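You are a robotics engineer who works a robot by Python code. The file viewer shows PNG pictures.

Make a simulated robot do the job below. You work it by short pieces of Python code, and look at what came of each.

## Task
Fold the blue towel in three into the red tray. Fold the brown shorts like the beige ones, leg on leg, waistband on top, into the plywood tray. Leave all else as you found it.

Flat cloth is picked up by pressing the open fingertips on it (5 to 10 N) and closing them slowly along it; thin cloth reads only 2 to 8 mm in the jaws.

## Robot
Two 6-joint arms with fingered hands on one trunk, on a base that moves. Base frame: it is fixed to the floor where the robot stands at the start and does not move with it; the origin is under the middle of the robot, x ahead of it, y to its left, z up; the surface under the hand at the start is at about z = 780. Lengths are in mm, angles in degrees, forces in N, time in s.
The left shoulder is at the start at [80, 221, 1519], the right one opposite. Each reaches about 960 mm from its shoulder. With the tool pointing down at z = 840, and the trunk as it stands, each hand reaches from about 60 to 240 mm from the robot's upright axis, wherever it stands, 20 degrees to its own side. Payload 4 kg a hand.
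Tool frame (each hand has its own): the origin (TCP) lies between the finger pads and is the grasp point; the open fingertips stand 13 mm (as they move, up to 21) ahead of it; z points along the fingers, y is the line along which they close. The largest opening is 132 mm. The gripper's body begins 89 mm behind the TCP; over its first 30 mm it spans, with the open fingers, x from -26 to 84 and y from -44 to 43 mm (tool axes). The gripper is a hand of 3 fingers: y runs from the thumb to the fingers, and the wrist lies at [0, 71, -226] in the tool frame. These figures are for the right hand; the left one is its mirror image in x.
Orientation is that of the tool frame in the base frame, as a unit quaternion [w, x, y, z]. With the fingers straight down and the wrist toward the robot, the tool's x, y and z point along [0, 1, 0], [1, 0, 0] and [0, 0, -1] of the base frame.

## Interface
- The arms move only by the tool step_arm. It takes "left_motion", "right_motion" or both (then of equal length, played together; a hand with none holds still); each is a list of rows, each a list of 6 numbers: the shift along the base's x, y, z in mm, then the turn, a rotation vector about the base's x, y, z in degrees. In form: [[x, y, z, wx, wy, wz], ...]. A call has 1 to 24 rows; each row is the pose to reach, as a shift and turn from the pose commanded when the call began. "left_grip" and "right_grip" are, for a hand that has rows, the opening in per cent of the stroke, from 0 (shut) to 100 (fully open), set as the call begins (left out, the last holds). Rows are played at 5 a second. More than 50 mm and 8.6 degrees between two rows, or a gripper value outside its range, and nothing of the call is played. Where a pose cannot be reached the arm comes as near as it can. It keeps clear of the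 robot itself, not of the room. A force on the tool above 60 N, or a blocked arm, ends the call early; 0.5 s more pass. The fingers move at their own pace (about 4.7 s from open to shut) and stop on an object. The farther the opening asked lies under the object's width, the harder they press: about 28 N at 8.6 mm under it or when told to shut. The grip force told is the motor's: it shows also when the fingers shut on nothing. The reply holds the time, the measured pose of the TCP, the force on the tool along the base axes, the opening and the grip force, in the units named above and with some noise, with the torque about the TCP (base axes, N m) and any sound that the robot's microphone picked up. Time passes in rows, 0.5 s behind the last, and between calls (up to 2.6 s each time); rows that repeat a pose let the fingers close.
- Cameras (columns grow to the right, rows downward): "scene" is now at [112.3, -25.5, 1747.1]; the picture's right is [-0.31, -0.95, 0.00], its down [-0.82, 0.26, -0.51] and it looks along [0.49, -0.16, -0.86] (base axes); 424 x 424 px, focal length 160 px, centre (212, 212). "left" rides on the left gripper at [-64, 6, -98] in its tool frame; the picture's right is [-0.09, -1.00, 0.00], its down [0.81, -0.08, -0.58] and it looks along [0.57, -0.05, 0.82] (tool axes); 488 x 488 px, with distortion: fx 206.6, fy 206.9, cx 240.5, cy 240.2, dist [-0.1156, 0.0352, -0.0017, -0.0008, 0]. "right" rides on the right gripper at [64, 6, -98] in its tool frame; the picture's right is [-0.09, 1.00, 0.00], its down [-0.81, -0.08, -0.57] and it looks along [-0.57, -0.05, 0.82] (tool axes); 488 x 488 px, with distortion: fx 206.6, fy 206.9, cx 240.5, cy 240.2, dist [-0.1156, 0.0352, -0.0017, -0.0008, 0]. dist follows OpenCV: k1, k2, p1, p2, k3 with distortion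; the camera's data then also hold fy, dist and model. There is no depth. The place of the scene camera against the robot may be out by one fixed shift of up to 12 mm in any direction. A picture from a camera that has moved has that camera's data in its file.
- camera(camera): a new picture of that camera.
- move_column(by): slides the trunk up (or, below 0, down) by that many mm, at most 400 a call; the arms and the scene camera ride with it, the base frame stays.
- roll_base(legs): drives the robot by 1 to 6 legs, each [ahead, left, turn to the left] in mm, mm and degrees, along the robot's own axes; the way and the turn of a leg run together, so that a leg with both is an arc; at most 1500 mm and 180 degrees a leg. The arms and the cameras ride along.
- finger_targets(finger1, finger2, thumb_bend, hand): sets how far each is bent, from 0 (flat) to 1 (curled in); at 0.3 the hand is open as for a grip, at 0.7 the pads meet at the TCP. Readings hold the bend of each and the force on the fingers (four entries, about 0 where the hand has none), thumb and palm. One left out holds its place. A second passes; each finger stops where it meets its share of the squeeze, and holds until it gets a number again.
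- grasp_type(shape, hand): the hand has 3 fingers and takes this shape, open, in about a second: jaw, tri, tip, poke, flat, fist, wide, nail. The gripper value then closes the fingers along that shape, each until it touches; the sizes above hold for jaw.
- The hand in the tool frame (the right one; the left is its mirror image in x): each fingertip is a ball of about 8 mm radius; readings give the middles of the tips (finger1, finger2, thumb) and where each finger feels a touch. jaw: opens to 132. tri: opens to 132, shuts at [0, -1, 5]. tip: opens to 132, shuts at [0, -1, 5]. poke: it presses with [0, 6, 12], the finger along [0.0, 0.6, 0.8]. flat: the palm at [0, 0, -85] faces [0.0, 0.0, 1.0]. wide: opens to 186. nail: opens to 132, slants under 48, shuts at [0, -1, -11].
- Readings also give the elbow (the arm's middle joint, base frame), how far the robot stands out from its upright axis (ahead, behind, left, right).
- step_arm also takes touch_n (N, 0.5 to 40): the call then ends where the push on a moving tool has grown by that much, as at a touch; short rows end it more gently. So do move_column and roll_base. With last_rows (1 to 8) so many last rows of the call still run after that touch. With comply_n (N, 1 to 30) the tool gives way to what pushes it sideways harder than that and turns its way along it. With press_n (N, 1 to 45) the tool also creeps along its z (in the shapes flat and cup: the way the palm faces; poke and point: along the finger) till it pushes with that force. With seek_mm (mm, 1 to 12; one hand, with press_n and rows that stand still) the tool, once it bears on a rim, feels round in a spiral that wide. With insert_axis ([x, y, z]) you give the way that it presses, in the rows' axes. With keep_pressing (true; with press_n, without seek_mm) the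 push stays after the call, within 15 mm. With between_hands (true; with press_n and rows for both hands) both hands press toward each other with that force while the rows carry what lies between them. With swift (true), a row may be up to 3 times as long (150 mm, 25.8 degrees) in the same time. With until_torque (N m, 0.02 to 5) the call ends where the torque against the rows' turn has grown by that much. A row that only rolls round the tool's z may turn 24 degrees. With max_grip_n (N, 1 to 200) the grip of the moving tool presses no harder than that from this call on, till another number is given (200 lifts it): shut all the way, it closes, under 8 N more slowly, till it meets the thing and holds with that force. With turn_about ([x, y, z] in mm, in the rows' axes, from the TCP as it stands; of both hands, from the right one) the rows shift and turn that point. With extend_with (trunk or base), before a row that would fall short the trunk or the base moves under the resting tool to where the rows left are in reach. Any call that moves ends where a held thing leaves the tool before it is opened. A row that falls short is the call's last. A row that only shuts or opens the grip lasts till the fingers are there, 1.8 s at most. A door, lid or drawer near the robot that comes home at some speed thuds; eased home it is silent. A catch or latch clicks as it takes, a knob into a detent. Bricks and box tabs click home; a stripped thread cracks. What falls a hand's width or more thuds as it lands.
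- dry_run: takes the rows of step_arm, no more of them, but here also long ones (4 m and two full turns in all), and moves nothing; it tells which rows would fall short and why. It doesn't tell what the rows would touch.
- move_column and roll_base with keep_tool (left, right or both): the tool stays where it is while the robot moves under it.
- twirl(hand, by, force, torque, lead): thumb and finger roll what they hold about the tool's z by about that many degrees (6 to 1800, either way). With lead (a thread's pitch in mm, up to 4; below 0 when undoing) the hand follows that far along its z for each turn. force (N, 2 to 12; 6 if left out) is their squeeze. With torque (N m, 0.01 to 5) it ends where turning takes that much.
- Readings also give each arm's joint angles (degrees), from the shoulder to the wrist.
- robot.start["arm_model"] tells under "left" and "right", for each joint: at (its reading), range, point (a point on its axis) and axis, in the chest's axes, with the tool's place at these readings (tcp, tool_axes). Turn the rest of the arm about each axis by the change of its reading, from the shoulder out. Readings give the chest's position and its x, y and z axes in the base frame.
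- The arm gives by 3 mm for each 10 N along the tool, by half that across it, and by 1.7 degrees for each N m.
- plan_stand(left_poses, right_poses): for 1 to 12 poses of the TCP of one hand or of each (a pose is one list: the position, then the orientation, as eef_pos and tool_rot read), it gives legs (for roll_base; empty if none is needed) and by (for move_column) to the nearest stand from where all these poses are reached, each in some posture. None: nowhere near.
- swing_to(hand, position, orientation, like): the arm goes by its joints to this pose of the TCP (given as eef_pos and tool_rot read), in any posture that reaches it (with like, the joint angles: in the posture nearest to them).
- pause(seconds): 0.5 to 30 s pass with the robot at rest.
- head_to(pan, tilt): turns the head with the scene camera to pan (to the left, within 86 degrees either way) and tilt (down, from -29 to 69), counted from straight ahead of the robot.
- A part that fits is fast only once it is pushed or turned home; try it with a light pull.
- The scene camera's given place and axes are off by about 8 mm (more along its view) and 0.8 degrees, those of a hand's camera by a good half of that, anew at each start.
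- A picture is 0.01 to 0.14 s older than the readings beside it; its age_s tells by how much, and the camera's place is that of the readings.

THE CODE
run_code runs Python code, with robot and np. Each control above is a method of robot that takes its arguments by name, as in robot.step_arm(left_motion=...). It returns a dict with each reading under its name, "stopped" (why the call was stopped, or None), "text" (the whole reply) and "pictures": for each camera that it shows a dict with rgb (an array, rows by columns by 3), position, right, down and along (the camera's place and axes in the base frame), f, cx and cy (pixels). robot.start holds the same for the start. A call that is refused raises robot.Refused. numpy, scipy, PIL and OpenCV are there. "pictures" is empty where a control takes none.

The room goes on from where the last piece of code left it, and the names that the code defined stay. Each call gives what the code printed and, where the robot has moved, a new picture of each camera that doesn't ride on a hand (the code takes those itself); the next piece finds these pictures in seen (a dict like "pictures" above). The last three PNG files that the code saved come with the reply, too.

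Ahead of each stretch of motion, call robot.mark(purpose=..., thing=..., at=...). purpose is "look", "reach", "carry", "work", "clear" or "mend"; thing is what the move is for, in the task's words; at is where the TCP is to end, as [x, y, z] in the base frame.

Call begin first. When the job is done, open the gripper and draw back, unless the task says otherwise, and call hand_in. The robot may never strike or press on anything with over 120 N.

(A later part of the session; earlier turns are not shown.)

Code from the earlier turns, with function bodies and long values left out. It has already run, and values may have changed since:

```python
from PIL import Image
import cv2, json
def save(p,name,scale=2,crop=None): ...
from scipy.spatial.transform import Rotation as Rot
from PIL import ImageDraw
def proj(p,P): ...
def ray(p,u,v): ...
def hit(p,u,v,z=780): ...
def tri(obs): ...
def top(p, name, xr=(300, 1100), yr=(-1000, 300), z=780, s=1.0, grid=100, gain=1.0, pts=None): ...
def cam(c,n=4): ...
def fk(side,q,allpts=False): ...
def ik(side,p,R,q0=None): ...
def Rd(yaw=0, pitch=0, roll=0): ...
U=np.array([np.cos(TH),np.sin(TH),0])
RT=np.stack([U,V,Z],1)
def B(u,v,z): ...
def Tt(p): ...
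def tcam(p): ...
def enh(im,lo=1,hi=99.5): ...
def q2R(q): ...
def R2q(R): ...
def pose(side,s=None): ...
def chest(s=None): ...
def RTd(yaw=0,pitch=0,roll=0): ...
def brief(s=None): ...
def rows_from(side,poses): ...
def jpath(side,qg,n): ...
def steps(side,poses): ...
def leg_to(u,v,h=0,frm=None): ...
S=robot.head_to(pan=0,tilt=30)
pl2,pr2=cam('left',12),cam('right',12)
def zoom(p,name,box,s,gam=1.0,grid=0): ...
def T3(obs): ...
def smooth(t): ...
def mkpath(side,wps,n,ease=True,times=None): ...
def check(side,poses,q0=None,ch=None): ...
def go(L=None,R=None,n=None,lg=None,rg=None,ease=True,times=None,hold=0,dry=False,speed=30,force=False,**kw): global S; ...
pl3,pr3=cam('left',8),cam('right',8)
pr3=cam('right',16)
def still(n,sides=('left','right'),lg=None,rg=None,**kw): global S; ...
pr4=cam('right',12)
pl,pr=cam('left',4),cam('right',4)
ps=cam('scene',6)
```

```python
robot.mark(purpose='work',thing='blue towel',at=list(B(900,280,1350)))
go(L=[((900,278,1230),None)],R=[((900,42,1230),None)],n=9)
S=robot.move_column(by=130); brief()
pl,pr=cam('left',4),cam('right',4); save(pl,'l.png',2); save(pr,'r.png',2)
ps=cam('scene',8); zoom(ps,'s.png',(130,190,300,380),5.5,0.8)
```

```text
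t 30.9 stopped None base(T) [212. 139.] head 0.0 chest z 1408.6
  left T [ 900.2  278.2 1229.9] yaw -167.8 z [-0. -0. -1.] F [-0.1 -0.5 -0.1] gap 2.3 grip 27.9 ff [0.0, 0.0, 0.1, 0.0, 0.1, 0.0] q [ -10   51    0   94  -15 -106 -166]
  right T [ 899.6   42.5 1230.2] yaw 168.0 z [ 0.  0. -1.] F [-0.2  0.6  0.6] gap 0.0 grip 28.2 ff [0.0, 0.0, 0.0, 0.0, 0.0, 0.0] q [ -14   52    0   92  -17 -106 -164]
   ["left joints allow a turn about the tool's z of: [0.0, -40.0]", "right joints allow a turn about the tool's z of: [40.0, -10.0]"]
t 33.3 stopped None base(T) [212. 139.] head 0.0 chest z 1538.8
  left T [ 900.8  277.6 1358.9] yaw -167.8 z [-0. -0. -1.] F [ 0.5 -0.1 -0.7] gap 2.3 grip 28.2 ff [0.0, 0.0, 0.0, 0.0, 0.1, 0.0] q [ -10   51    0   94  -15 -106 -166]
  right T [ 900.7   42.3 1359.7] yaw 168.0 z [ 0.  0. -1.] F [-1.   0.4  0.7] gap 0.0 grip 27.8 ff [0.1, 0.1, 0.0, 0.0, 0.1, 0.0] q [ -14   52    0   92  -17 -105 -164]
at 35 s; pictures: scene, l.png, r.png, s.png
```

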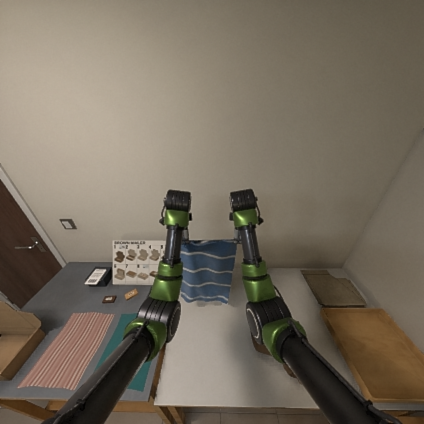

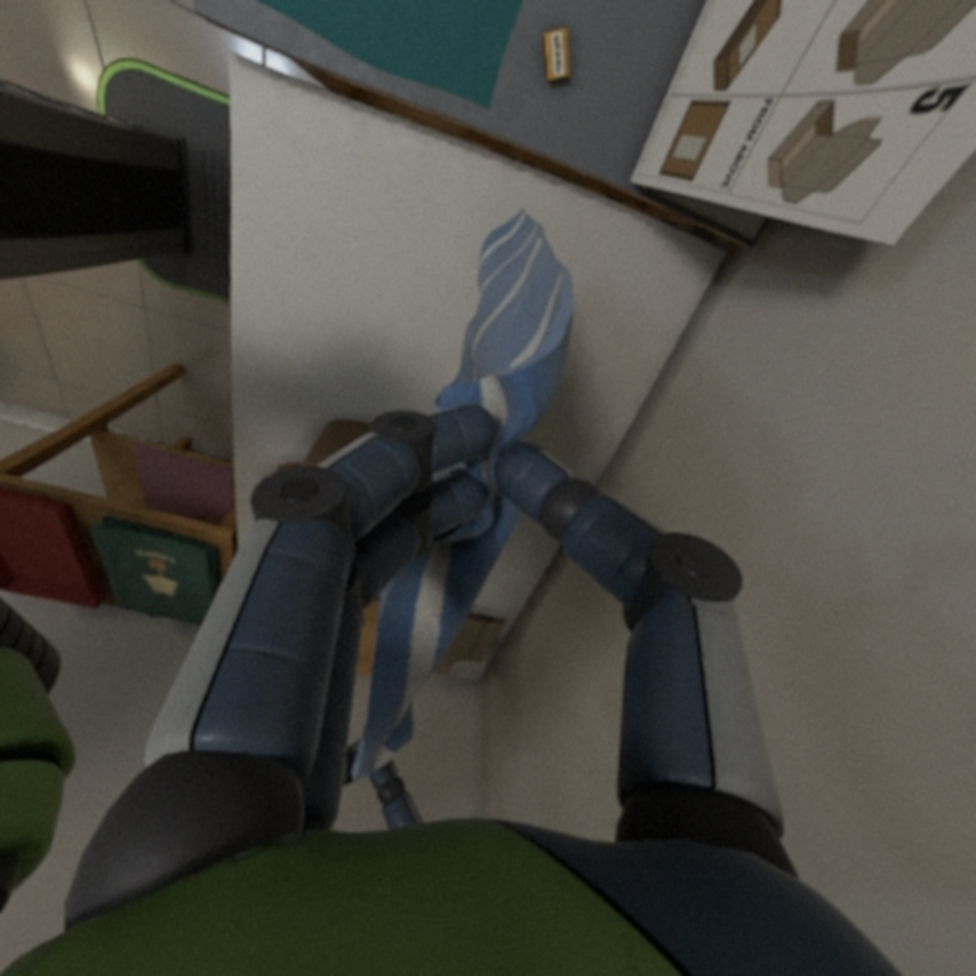

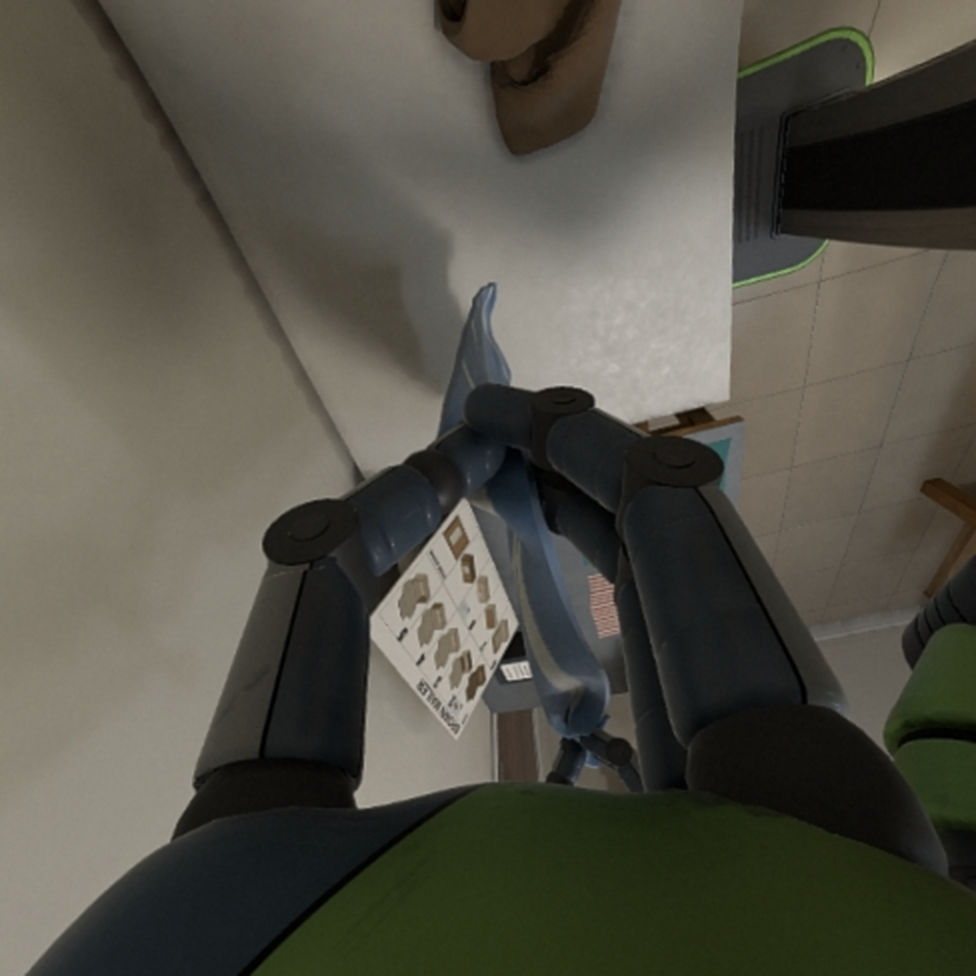

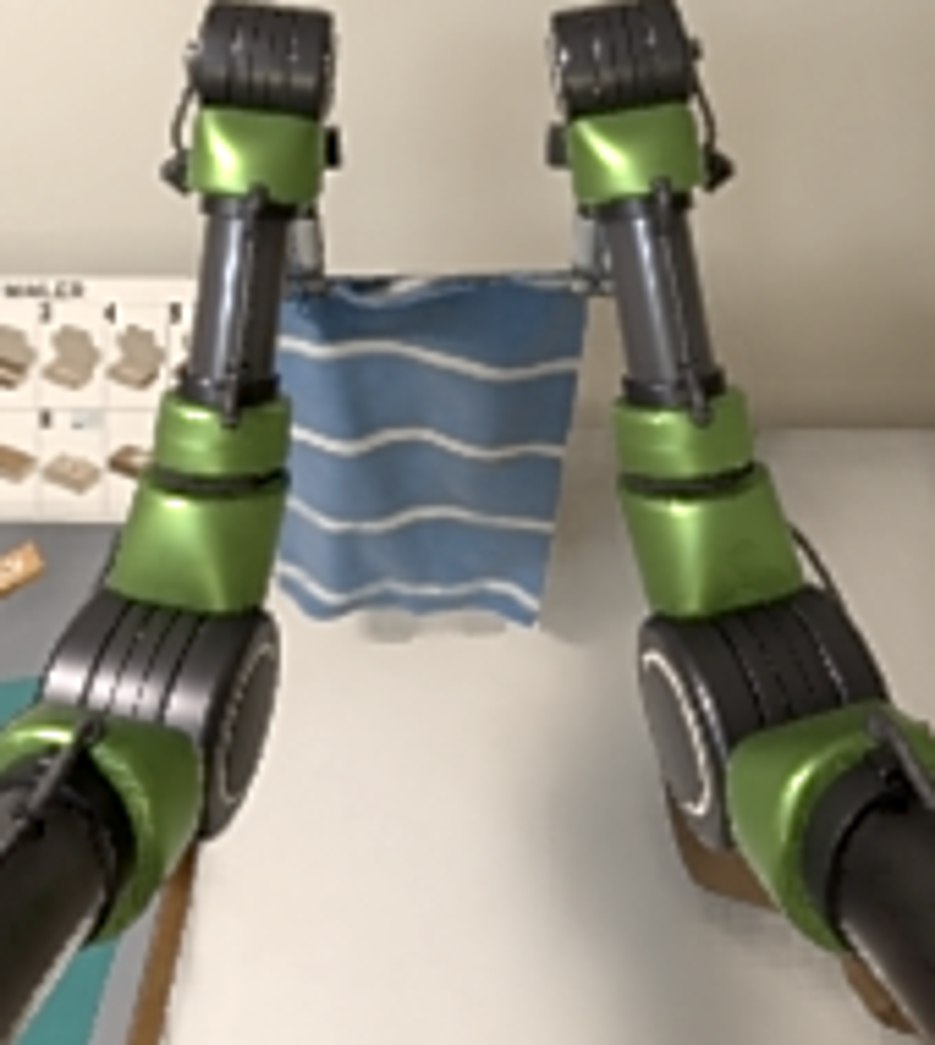

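```python
def hitu(p,u_,v_,uu):
    d=ray(p,u_,v_); t=(uu-p['position']@U)/(d@U); return Tt(p['position']+t*d)
for nm,(a,b) in dict(br=(535,628),bl=(310,620),bm=(420,615),tr=(588,280),s2=(578,365),s3=(563,450),s4=(552,527),s5=(538,608)).items():
    print(nm,hitu(ps,130+a/5.5-.5,190+b/5.5-.5,900).round())
print('BR',T3([(ps,130+535/5.5-.5,190+628/5.5-.5),(pr,246.5,141)]))
pl5=cam('left',12); pr5=cam('right',8); ps5=ps
zoom(pl5,'a.png',(0,170,150,330),6,0.6,10)
top(tcam(pl5),'b.png',xr=(-300,700),yr=(-1100,-300),s=1,z=760,gain=2)
def front(p,name,uu,yr,zr,s=1.5,gain=1.3):
    q=tcam(p); zs=np.arange(zr[1],zr[0],-1/s); ys=np.arange(yr[1],yr[0],-1/s); Zg,Y=np.meshgrid(zs,ys,indexing='ij')
    uv=np.nan_to_num(proj(q,np.stack([np.full_like(Y,uu),Y,Zg],-1)),nan=-100).astype(np.float32)
    im=cv2.remap(np.asarray(p['rgb']).astype(np.uint8),uv[...,0],uv[...,1],cv2.INTER_CUBIC)
    im=Image.fromarray(np.clip(im*gain,0,255).astype(np.uint8)); d=ImageDraw.Draw(im,'RGBA')
    for z in range(int(np.ceil(zr[0]/100)*100),zr[1]+1,100): d.line([(0,(zr[1]-z)*s),(im.width,(zr[1]-z)*s)],fill=(255,255,0,60)); d.text((2,(zr[1]-z)*s),str(z),fill=(255,255,0,255))
    for y in range(int(np.ceil(yr[0]/100)*100),yr[1]+1,100): d.line([((yr[1]-y)*s,0),((yr[1]-y)*s,im.height)],fill=(255,255,0,60)); d.text(((yr[1]-y)*s+2,2),str(y),fill=(255,255,0,255))
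    im.save(name)
front(ps,'c.png',900,(-100,450),(750,1450))
```

```text
br [900.  52. 874.]
bl [900. 293. 889.]
bm [900. 176. 898.]
tr [ 900.   33. 1356.]
s2 [ 900.   34. 1263.]
s3 [ 900.   40. 1156.]
s4 [ 900.   44. 1045.]
s5 [900.  51. 910.]
BR (array([889.9,  62.4, 898.9]), array([1.6, 3.7]))
at 36 s; pictures: a.png, b.png, c.png
```

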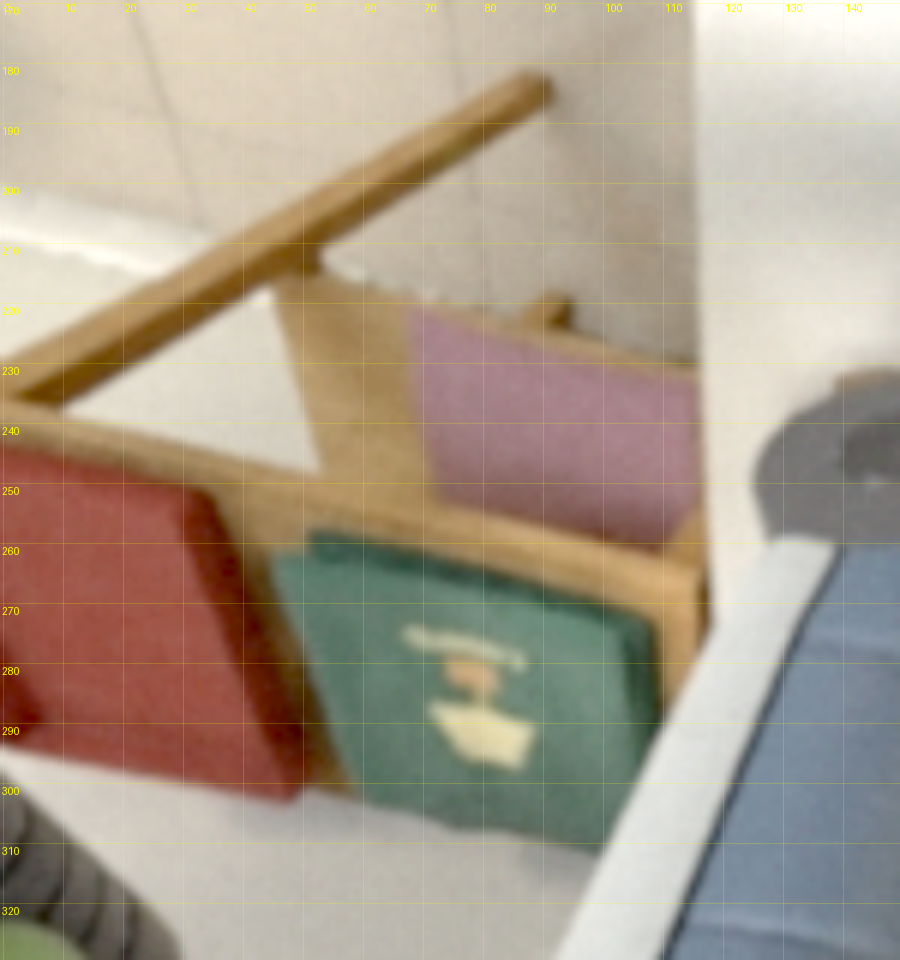

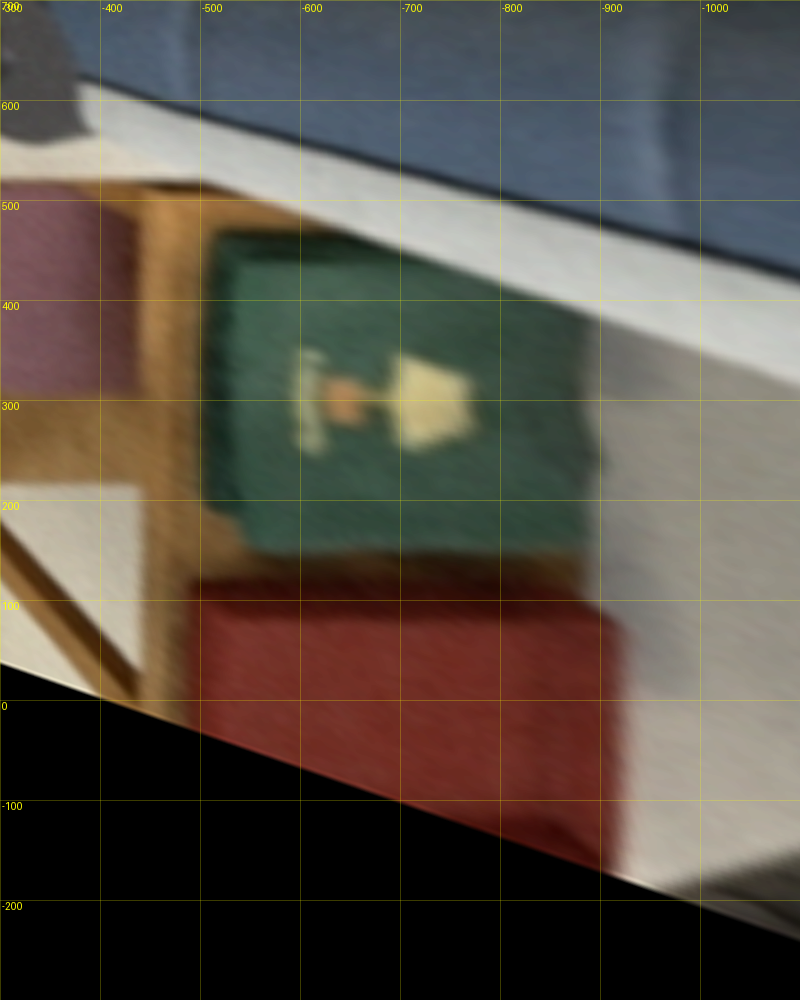

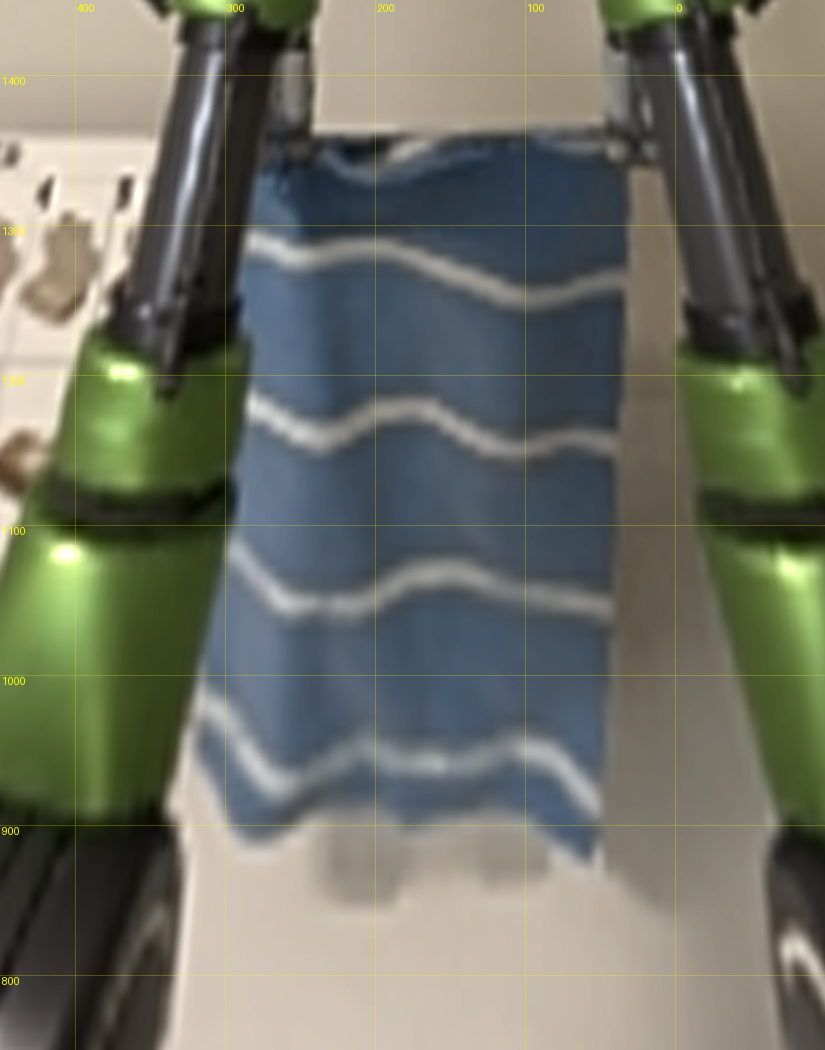

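```python
robot.mark(purpose='work',thing='blue towel',at=list(B(1030,285,1255)))
go(L=[((1030,287,1359),None)],R=[((1030,42,1359),None)],n=8,hold=2)
S=robot.move_column(by=-105); brief()
pl,pr=cam('left',4),cam('right',4); save(pl,'l.png',1.6); save(pr,'r.png',1.6)
ps=cam('scene',8); front(ps,'c.png',1030,(-100,450),(700,1350))
```

```text
t 38.9 stopped None base(T) [212. 139.] head 0.0 chest z 1538.8
  left T [1029.   287.5 1360.2] yaw -167.8 z [-0. -0. -1.] F [ 0.2 -0.7 -0.6] gap 2.3 grip 28.5 ff [0.0, 0.0, 0.0, 0.0, 0.1, 0.0] q [  -8   68    0   55  -12  -85 -163]
  right T [1028.5   42.1 1359.5] yaw 168.0 z [ 0. -0. -1.] F [-0.4  0.9  0.8] gap 0.0 grip 28.2 ff [0.0, 0.1, 0.1, 0.1, 0.0, 0.0] q [ -12   69    0   52  -15  -84 -160]
   ["left joints allow a turn about the tool's z of: [10.0, -50.0]", "right joints allow a turn about the tool's z of: [40.0, -10.0]"]
t 40.9 stopped None base(T) [212. 139.] head 0.0 chest z 1435.3
  left T [1028.   287.4 1256.4] yaw -167.8 z [-0. -0. -1.] F [ 0.7 -0.7 -0.5] gap 2.3 grip 27.7 ff [0.0, 0.0, 0.0, 0.0, 0.1, 0.0] q [  -8   68    0   55  -12  -85 -163]
  right T [1027.7   42.2 1255.9] yaw 168.0 z [ 0. -0. -1.] F [-0.4  0.8  0.5] gap 0.0 grip 28.1 ff [0.1, 0.1, 0.0, 0.0, 0.0, 0.0] q [ -12   69    0   52  -15  -84 -160]
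at 43 s; pictures: scene, l.png, r.png, c.png
```

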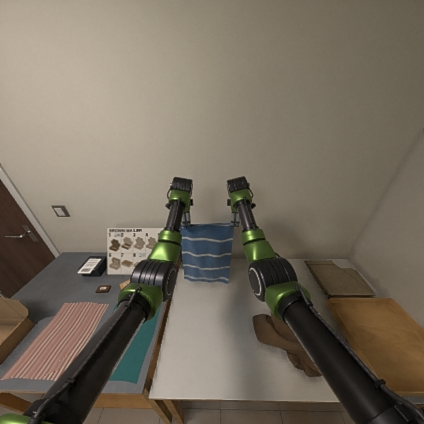

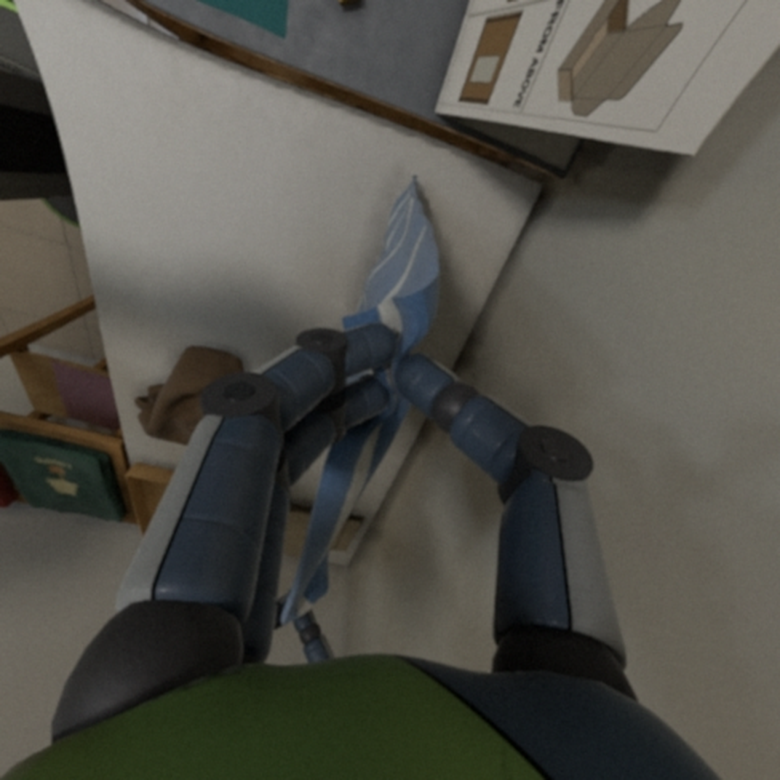

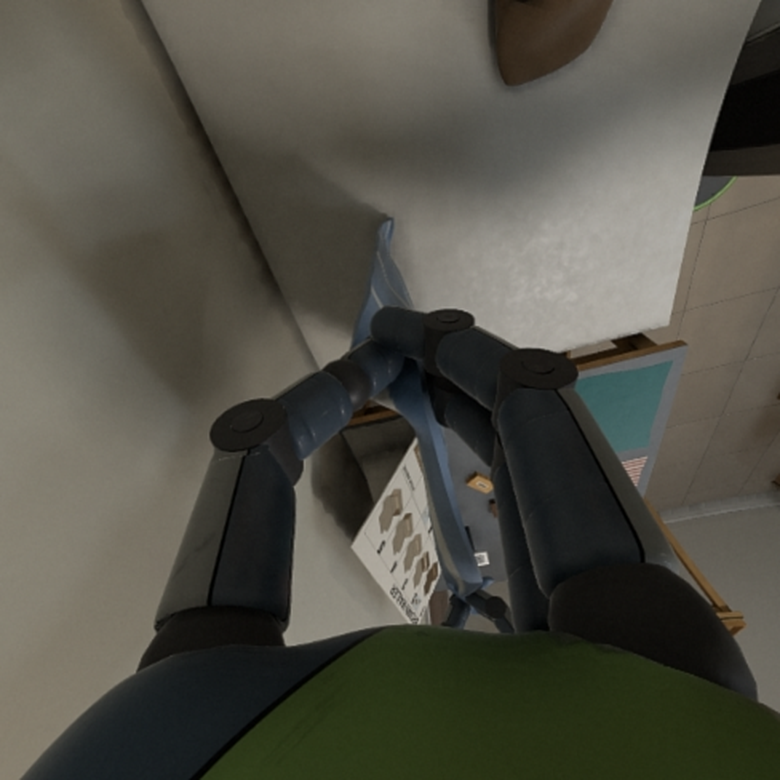

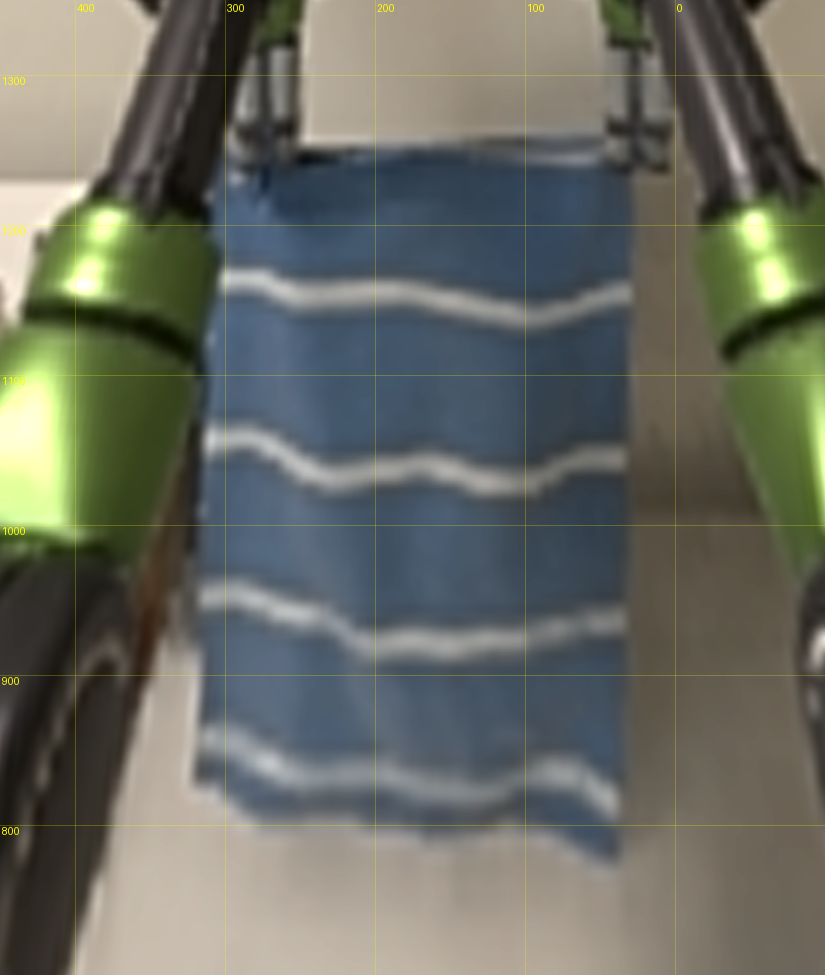

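```python
robot.mark(purpose='work',thing='blue towel',at=list(B(500,288,850)))
path=[(985,1232),(900,1165),(780,1060),(660,955),(570,885),(500,850)]
go(L=[((u,288,z),None) for u,z in path],R=[((u,41,z),None) for u,z in path],n=24)
pl,pr=cam('left',6),cam('right',6); ps=cam('scene',8)
top(tcam(pl),'a.png',xr=(450,1100),yr=(-50,450),s=1.6,z=784,grid=50,gain=1.6)
top(tcam(pr),'b.png',xr=(450,1100),yr=(-50,450),s=1.6,z=784,grid=50,gain=1.4)
top(tcam(ps),'c.png',xr=(450,1100),yr=(-50,450),s=1.6,z=784,grid=50,gain=1.4)
```

```text
t 48.5 stopped None base(T) [212. 139.] head 0.0 chest z 1435.3
  left T [500.7 287.3 849.2] yaw -167.8 z [-0. -0. -1.] F [ 1.1 -0.6  0. ] gap 2.3 grip 27.9 ff [0.1, 0.0, 0.1, 0.1, 0.0, 0.1] q [ -32  -34    0  126  -30  -64 -129]
  right T [500.8  40.6 848.8] yaw 168.0 z [ 0. -0. -1.] F [0.4 0.1 0.2] gap 0.0 grip 27.8 ff [0.0, 0.0, 0.0, 0.1, 0.0, 0.1] q [ -44  -29    0  123  -34  -72 -120]
   ["left joints allow a turn about the tool's z of: [20.0, -70.0]", "right joints allow a turn about the tool's z of: [60.0, -30.0]"]
at 49 s; pictures: scene, a.png, b.png, c.png
```

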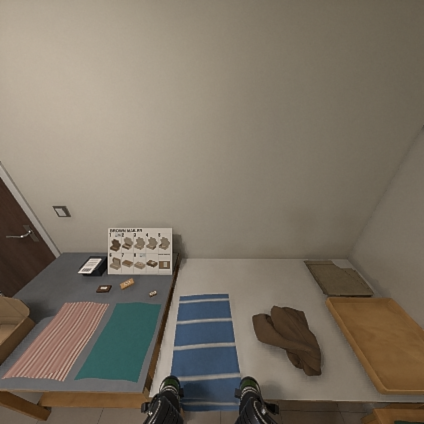

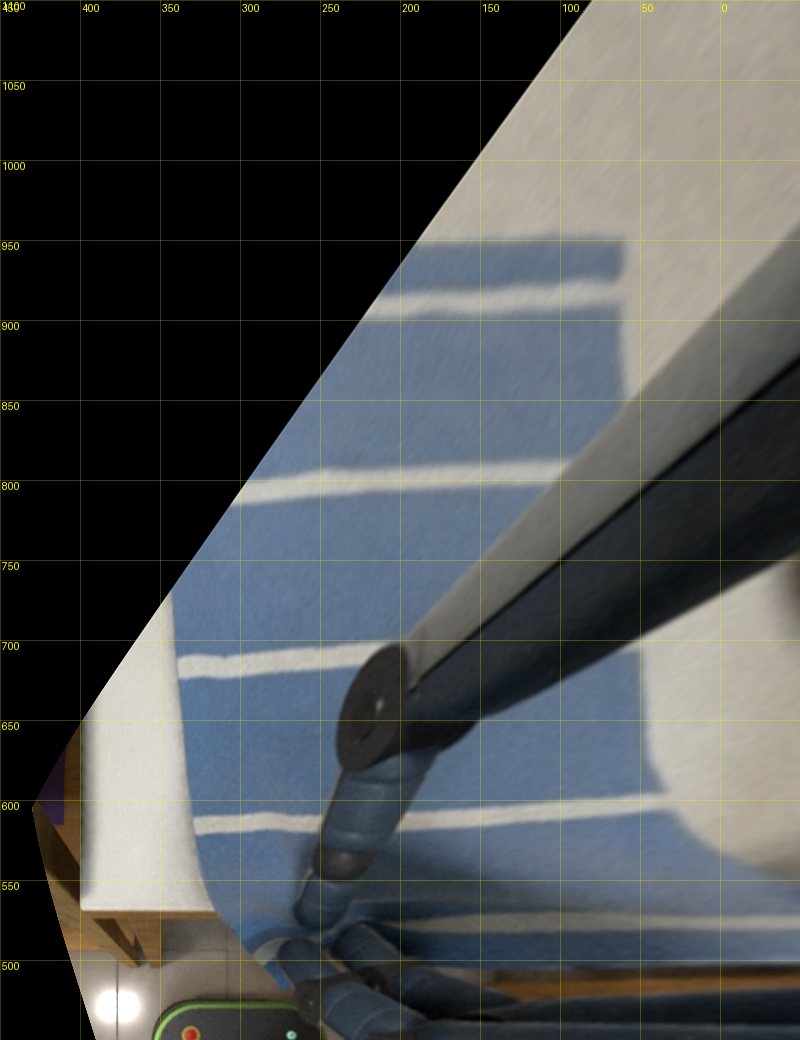

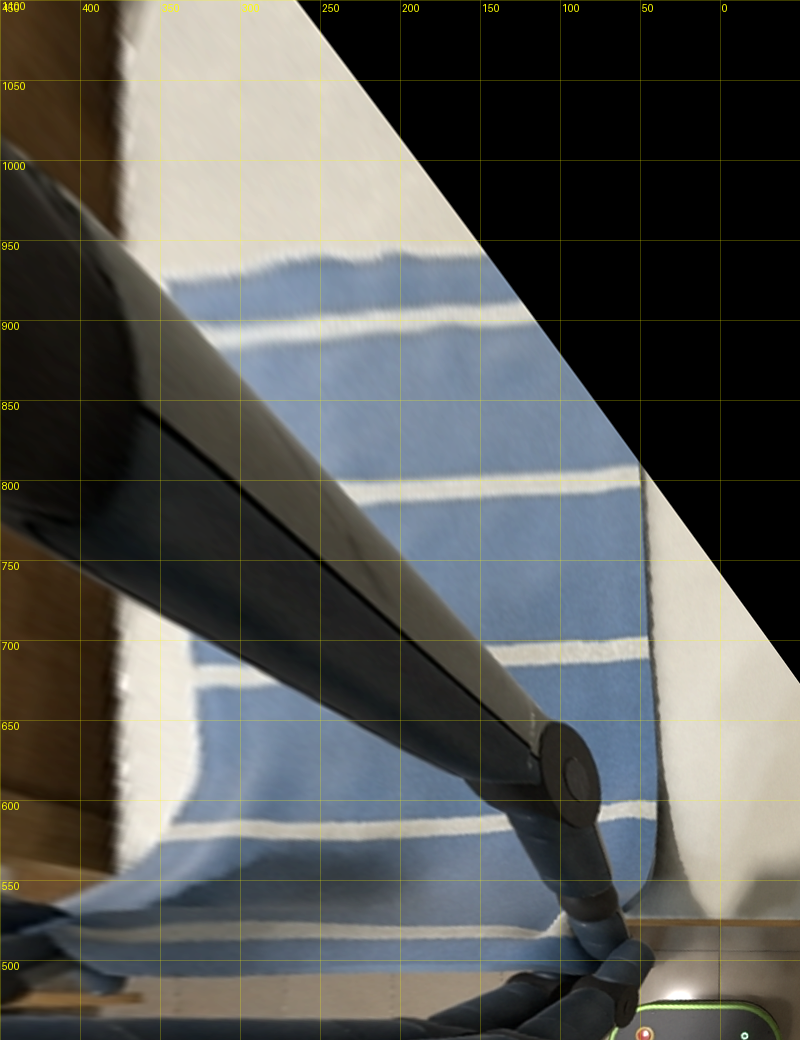

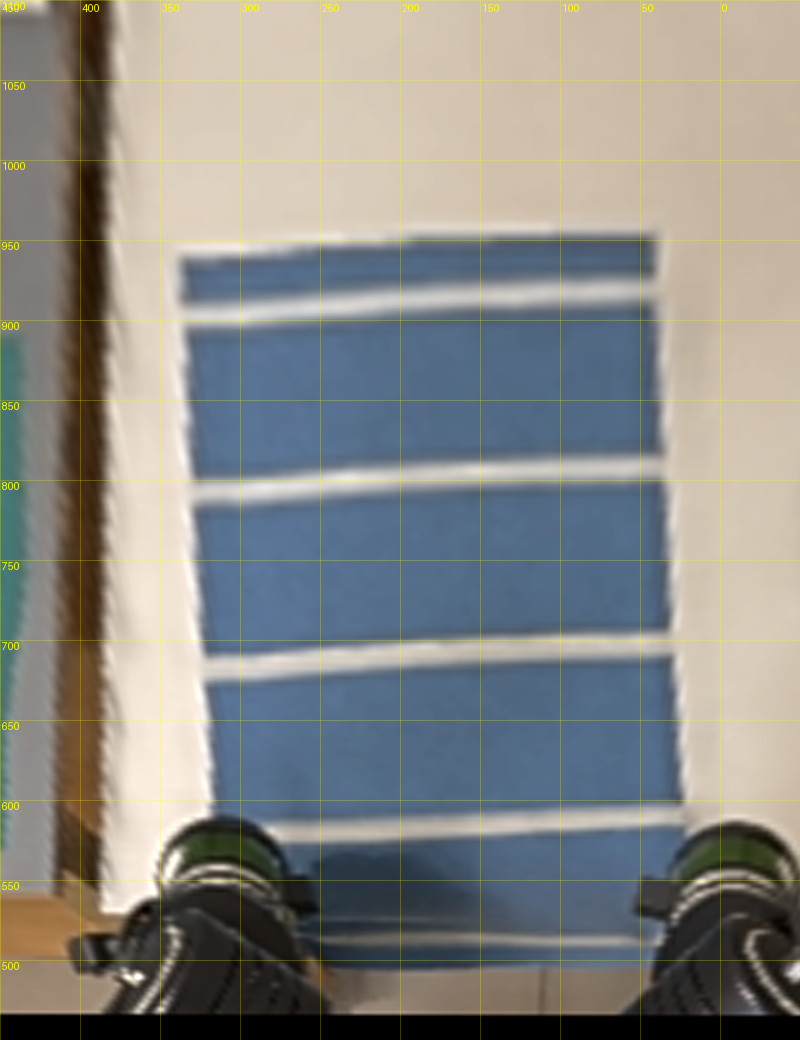

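```python
robot.mark(purpose='work',thing='blue towel',at=list(B(725,303,806)))
Lw=[((540,290,882),None),((592,294,893),RTd(-168,0)),((645,298,877),None),((695,301,840),None),((724,303,806),None)]
Rw=[((545,43,887),None),((603,47,903),None),((663,51,886),None),((717,54,845),None),((749,56,806),None)]
def RP(yaw,pitch,base=0): # lean about the table's v axis; pitch>0: fingers point away from the robot
    return RT@Rot.from_euler('z',base,degrees=True).as_matrix()@Rot.from_euler('y',-pitch,degrees=True).as_matrix()@Rd(yaw)
pit=[0,-5,-12,-20,-25]
Lw=[(p,RP(-168,a)) for (p,_),a in zip(Lw,pit)]; Rw=[(p,RP(168,a)) for (p,_),a in zip(Rw,pit)]
go(L=Lw,R=Rw,n=18,times=[1,2,3,4,4.8])
pl,pr=cam('left',6),cam('right',6); ps=cam('scene',8)
save(pl,'a.png',2); save(pr,'b.png',2)
top(tcam(ps),'c.png',xr=(500,1000),yr=(-50,450),s=1.8,z=786,grid=50,gain=1.4)
```

```text
t 52.7 stopped None base(T) [212. 139.] head 0.0 chest z 1435.3
  left T [724.5 303.5 806.2] yaw -166.8 z [-0.42  0.   -0.91] F [-1.5  0.4  0.9] gap 2.7 grip 27.9 ff [0.0, 0.1, 0.0, 0.0, 0.1, 0.0] q [  -9   14    0   76  -10  -77 -160]
  right T [749.3  56.3 806. ] yaw 166.9 z [-0.42  0.   -0.91] F [-0.3  0.4  0.8] gap 0.0 grip 28.4 ff [0.0, 0.0, 0.1, 0.0, 0.0, 0.1] q [ -17   21    0   65  -12  -75 -151]
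   ["left joints allow a turn about the tool's z of: [10.0, -100.0]", "right joints allow a turn about the tool's z of: [70.0, -20.0]"]
at 53 s; pictures: scene, a.png, b.png, c.png
```

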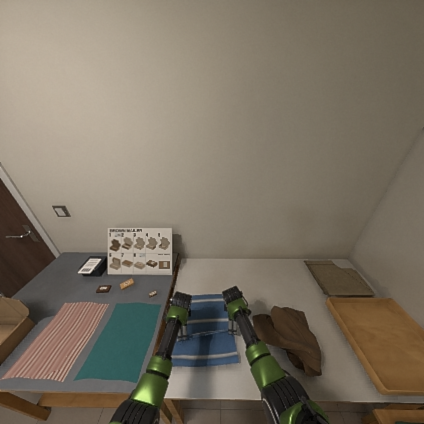

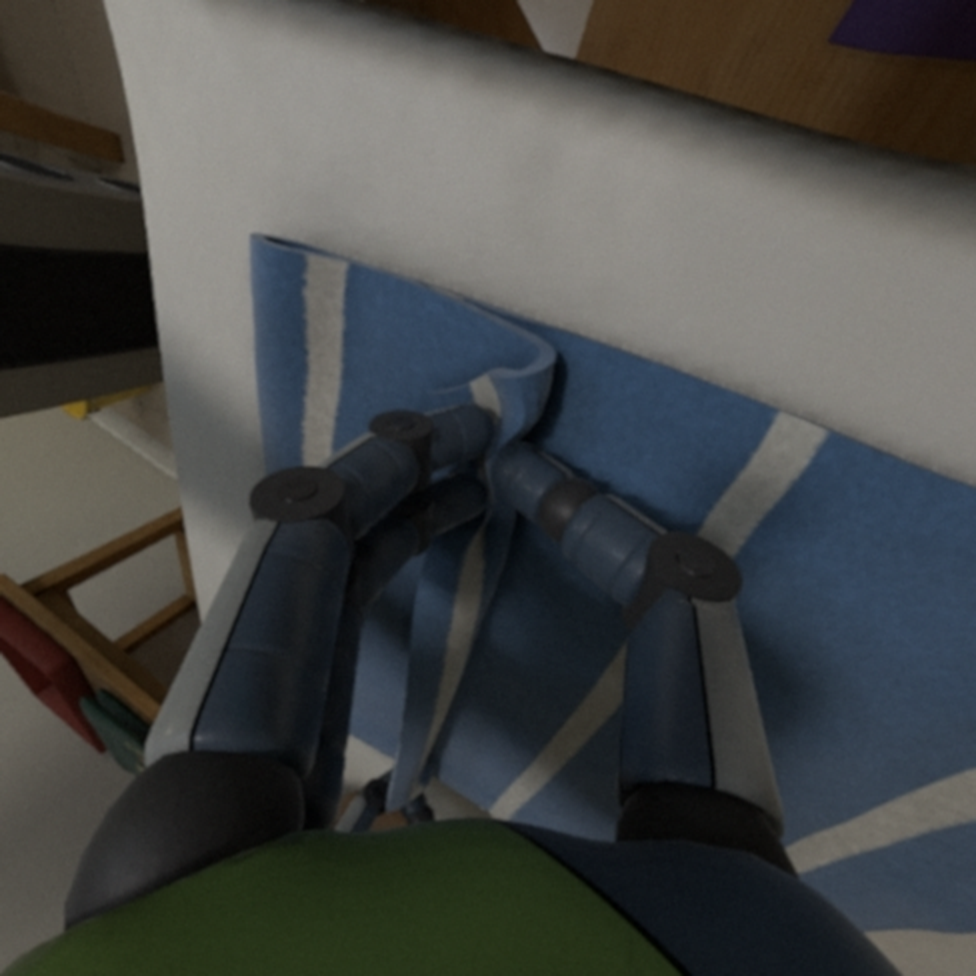

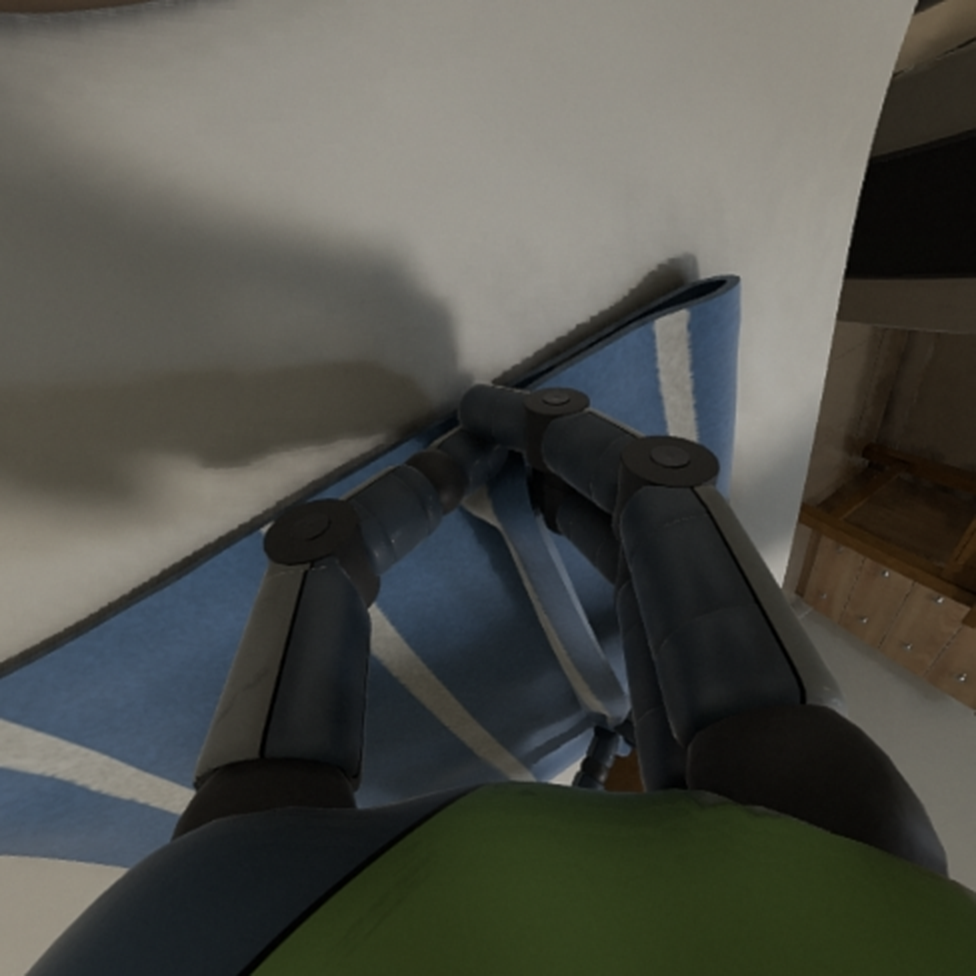

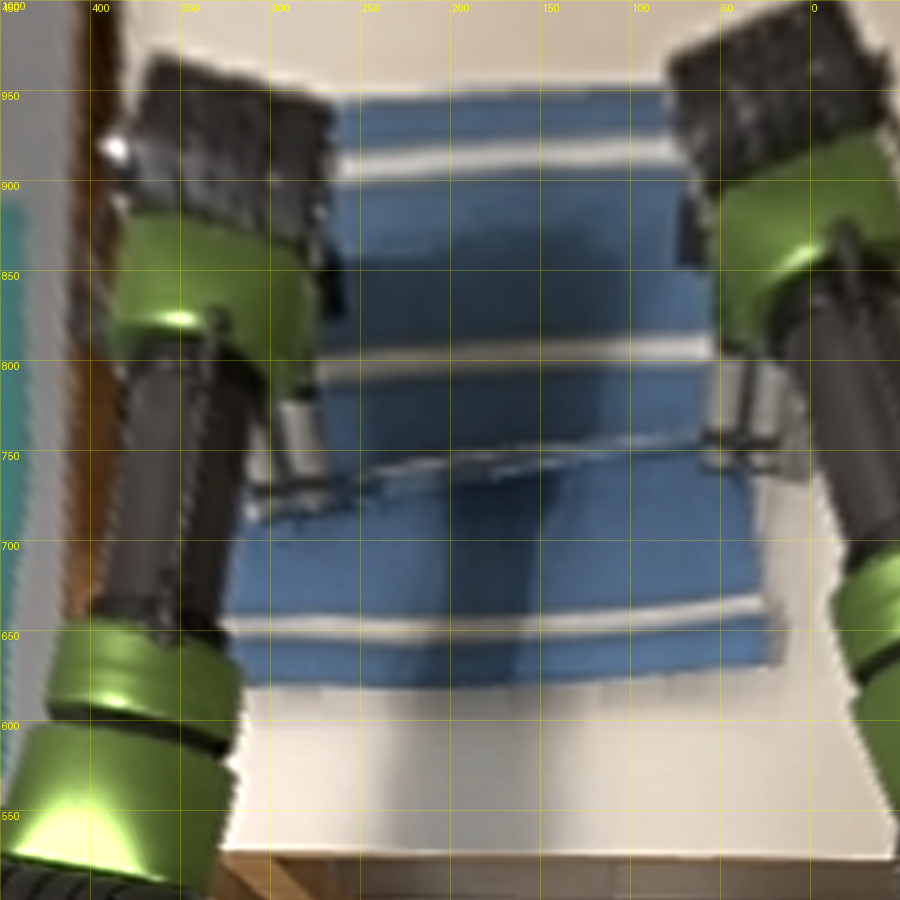

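```python
top(tcam(pl),'a.png',xr=(580,980),yr=(150,420),s=2.5,z=788,grid=50,gain=1.7)
top(tcam(pr),'b.png',xr=(580,980),yr=(-20,250),s=2.5,z=788,grid=50,gain=1.5)
top(tcam(pl3),'c.png',xr=(580,730),yr=(170,320),s=5,z=785,grid=10,gain=1.7)
```

```text
at 53 s; pictures: a.png, b.png, c.png
```

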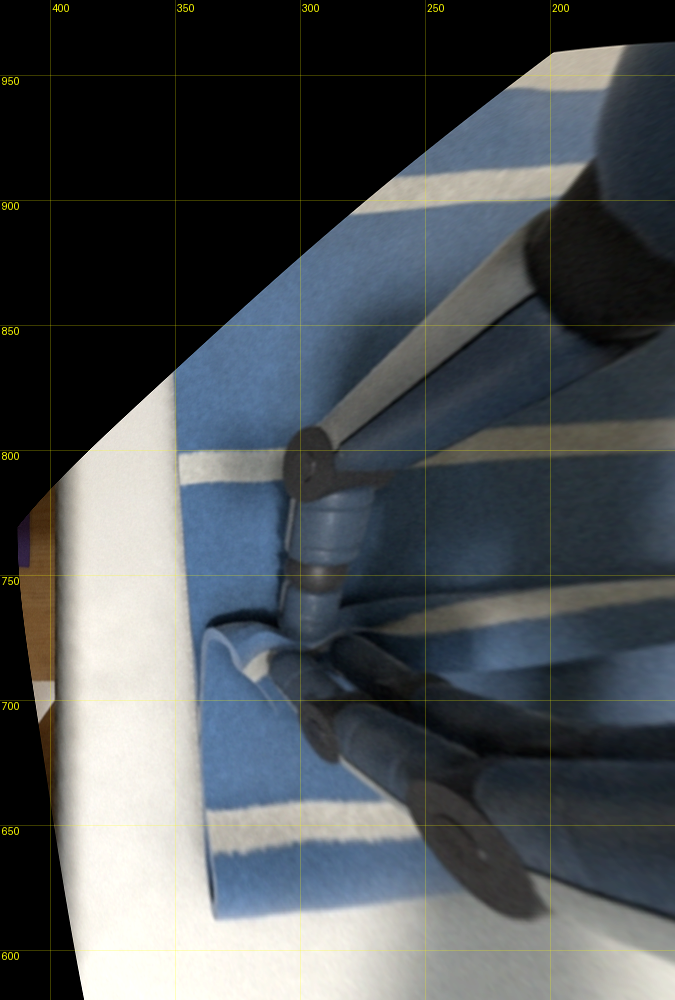

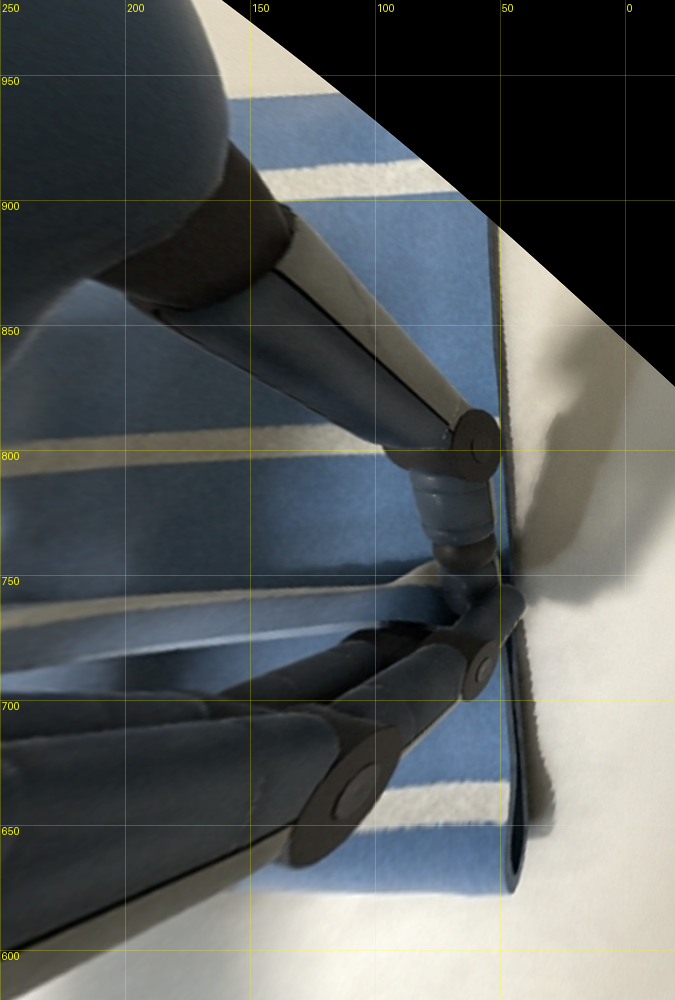

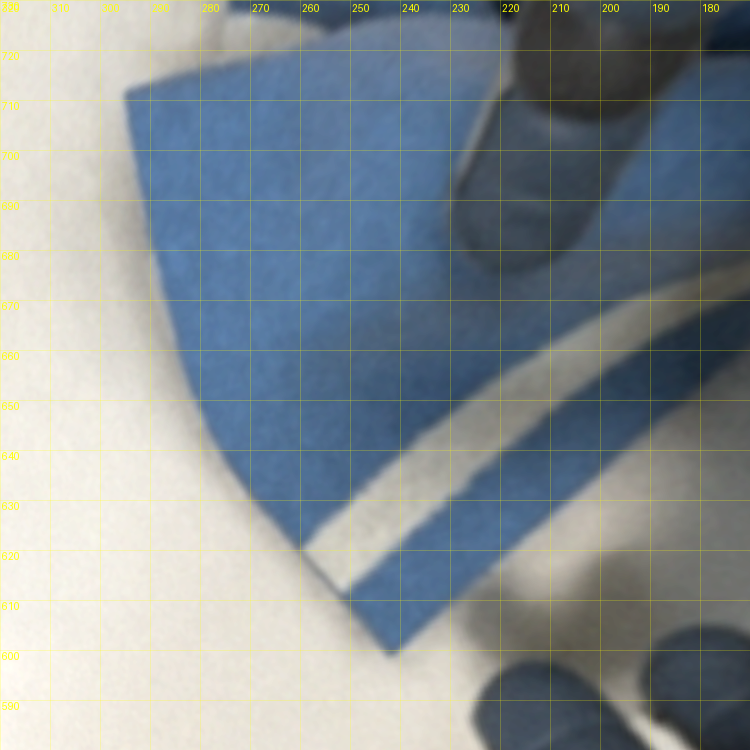

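```python
robot.mark(purpose='work',thing='blue towel',at=list(B(706,303,806)))
go(L=[((690,301,850),RP(-168,-22)),((665,300,866),RP(-168,-20)),((688,301,838),RP(-168,-25)),((706,302,806),RP(-168,-30))],
   R=[((714,54,850),RP(168,-22)),((689,53,868),RP(168,-20)),((712,54,838),RP(168,-25)),((730,55,806),RP(168,-30))],n=12)
pl,pr=cam('left',6),cam('right',6); ps=cam('scene',8)
top(tcam(pl),'a.png',xr=(580,880),yr=(150,420),s=2.5,z=788,grid=50,gain=1.7)
top(tcam(pr),'b.png',xr=(580,880),yr=(-20,250),s=2.5,z=788,grid=50,gain=1.5)
top(tcam(ps),'c.png',xr=(500,1000),yr=(-50,450),s=1.8,z=786,grid=50,gain=1.4)
```

```text
t 55.9 stopped None base(T) [212. 139.] head 0.0 chest z 1435.4
  left T [705.8 302.3 806.1] yaw -166.4 z [-0.5   0.   -0.86] F [-1.6  0.3  1.6] gap 2.7 grip 28.0 ff [0.0, 0.1, 0.0, 0.0, 0.1, 0.0] q [  -9   15    0   74   -9  -81 -160]
  right T [729.4  55.2 806.4] yaw 166.2 z [-0.51 -0.   -0.86] F [-0.6  1.1  3.7] gap 0.0 grip 27.8 ff [0.0, 0.0, 0.1, 0.1, 0.0, 0.1] q [ -17   22    0   63  -10  -79 -152]
   ["left joints allow a turn about the tool's z of: [10.0, -100.0]", "right joints allow a turn about the tool's z of: [60.0, -20.0]"]
at 56 s; pictures: scene, a.png, b.png, c.png
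```

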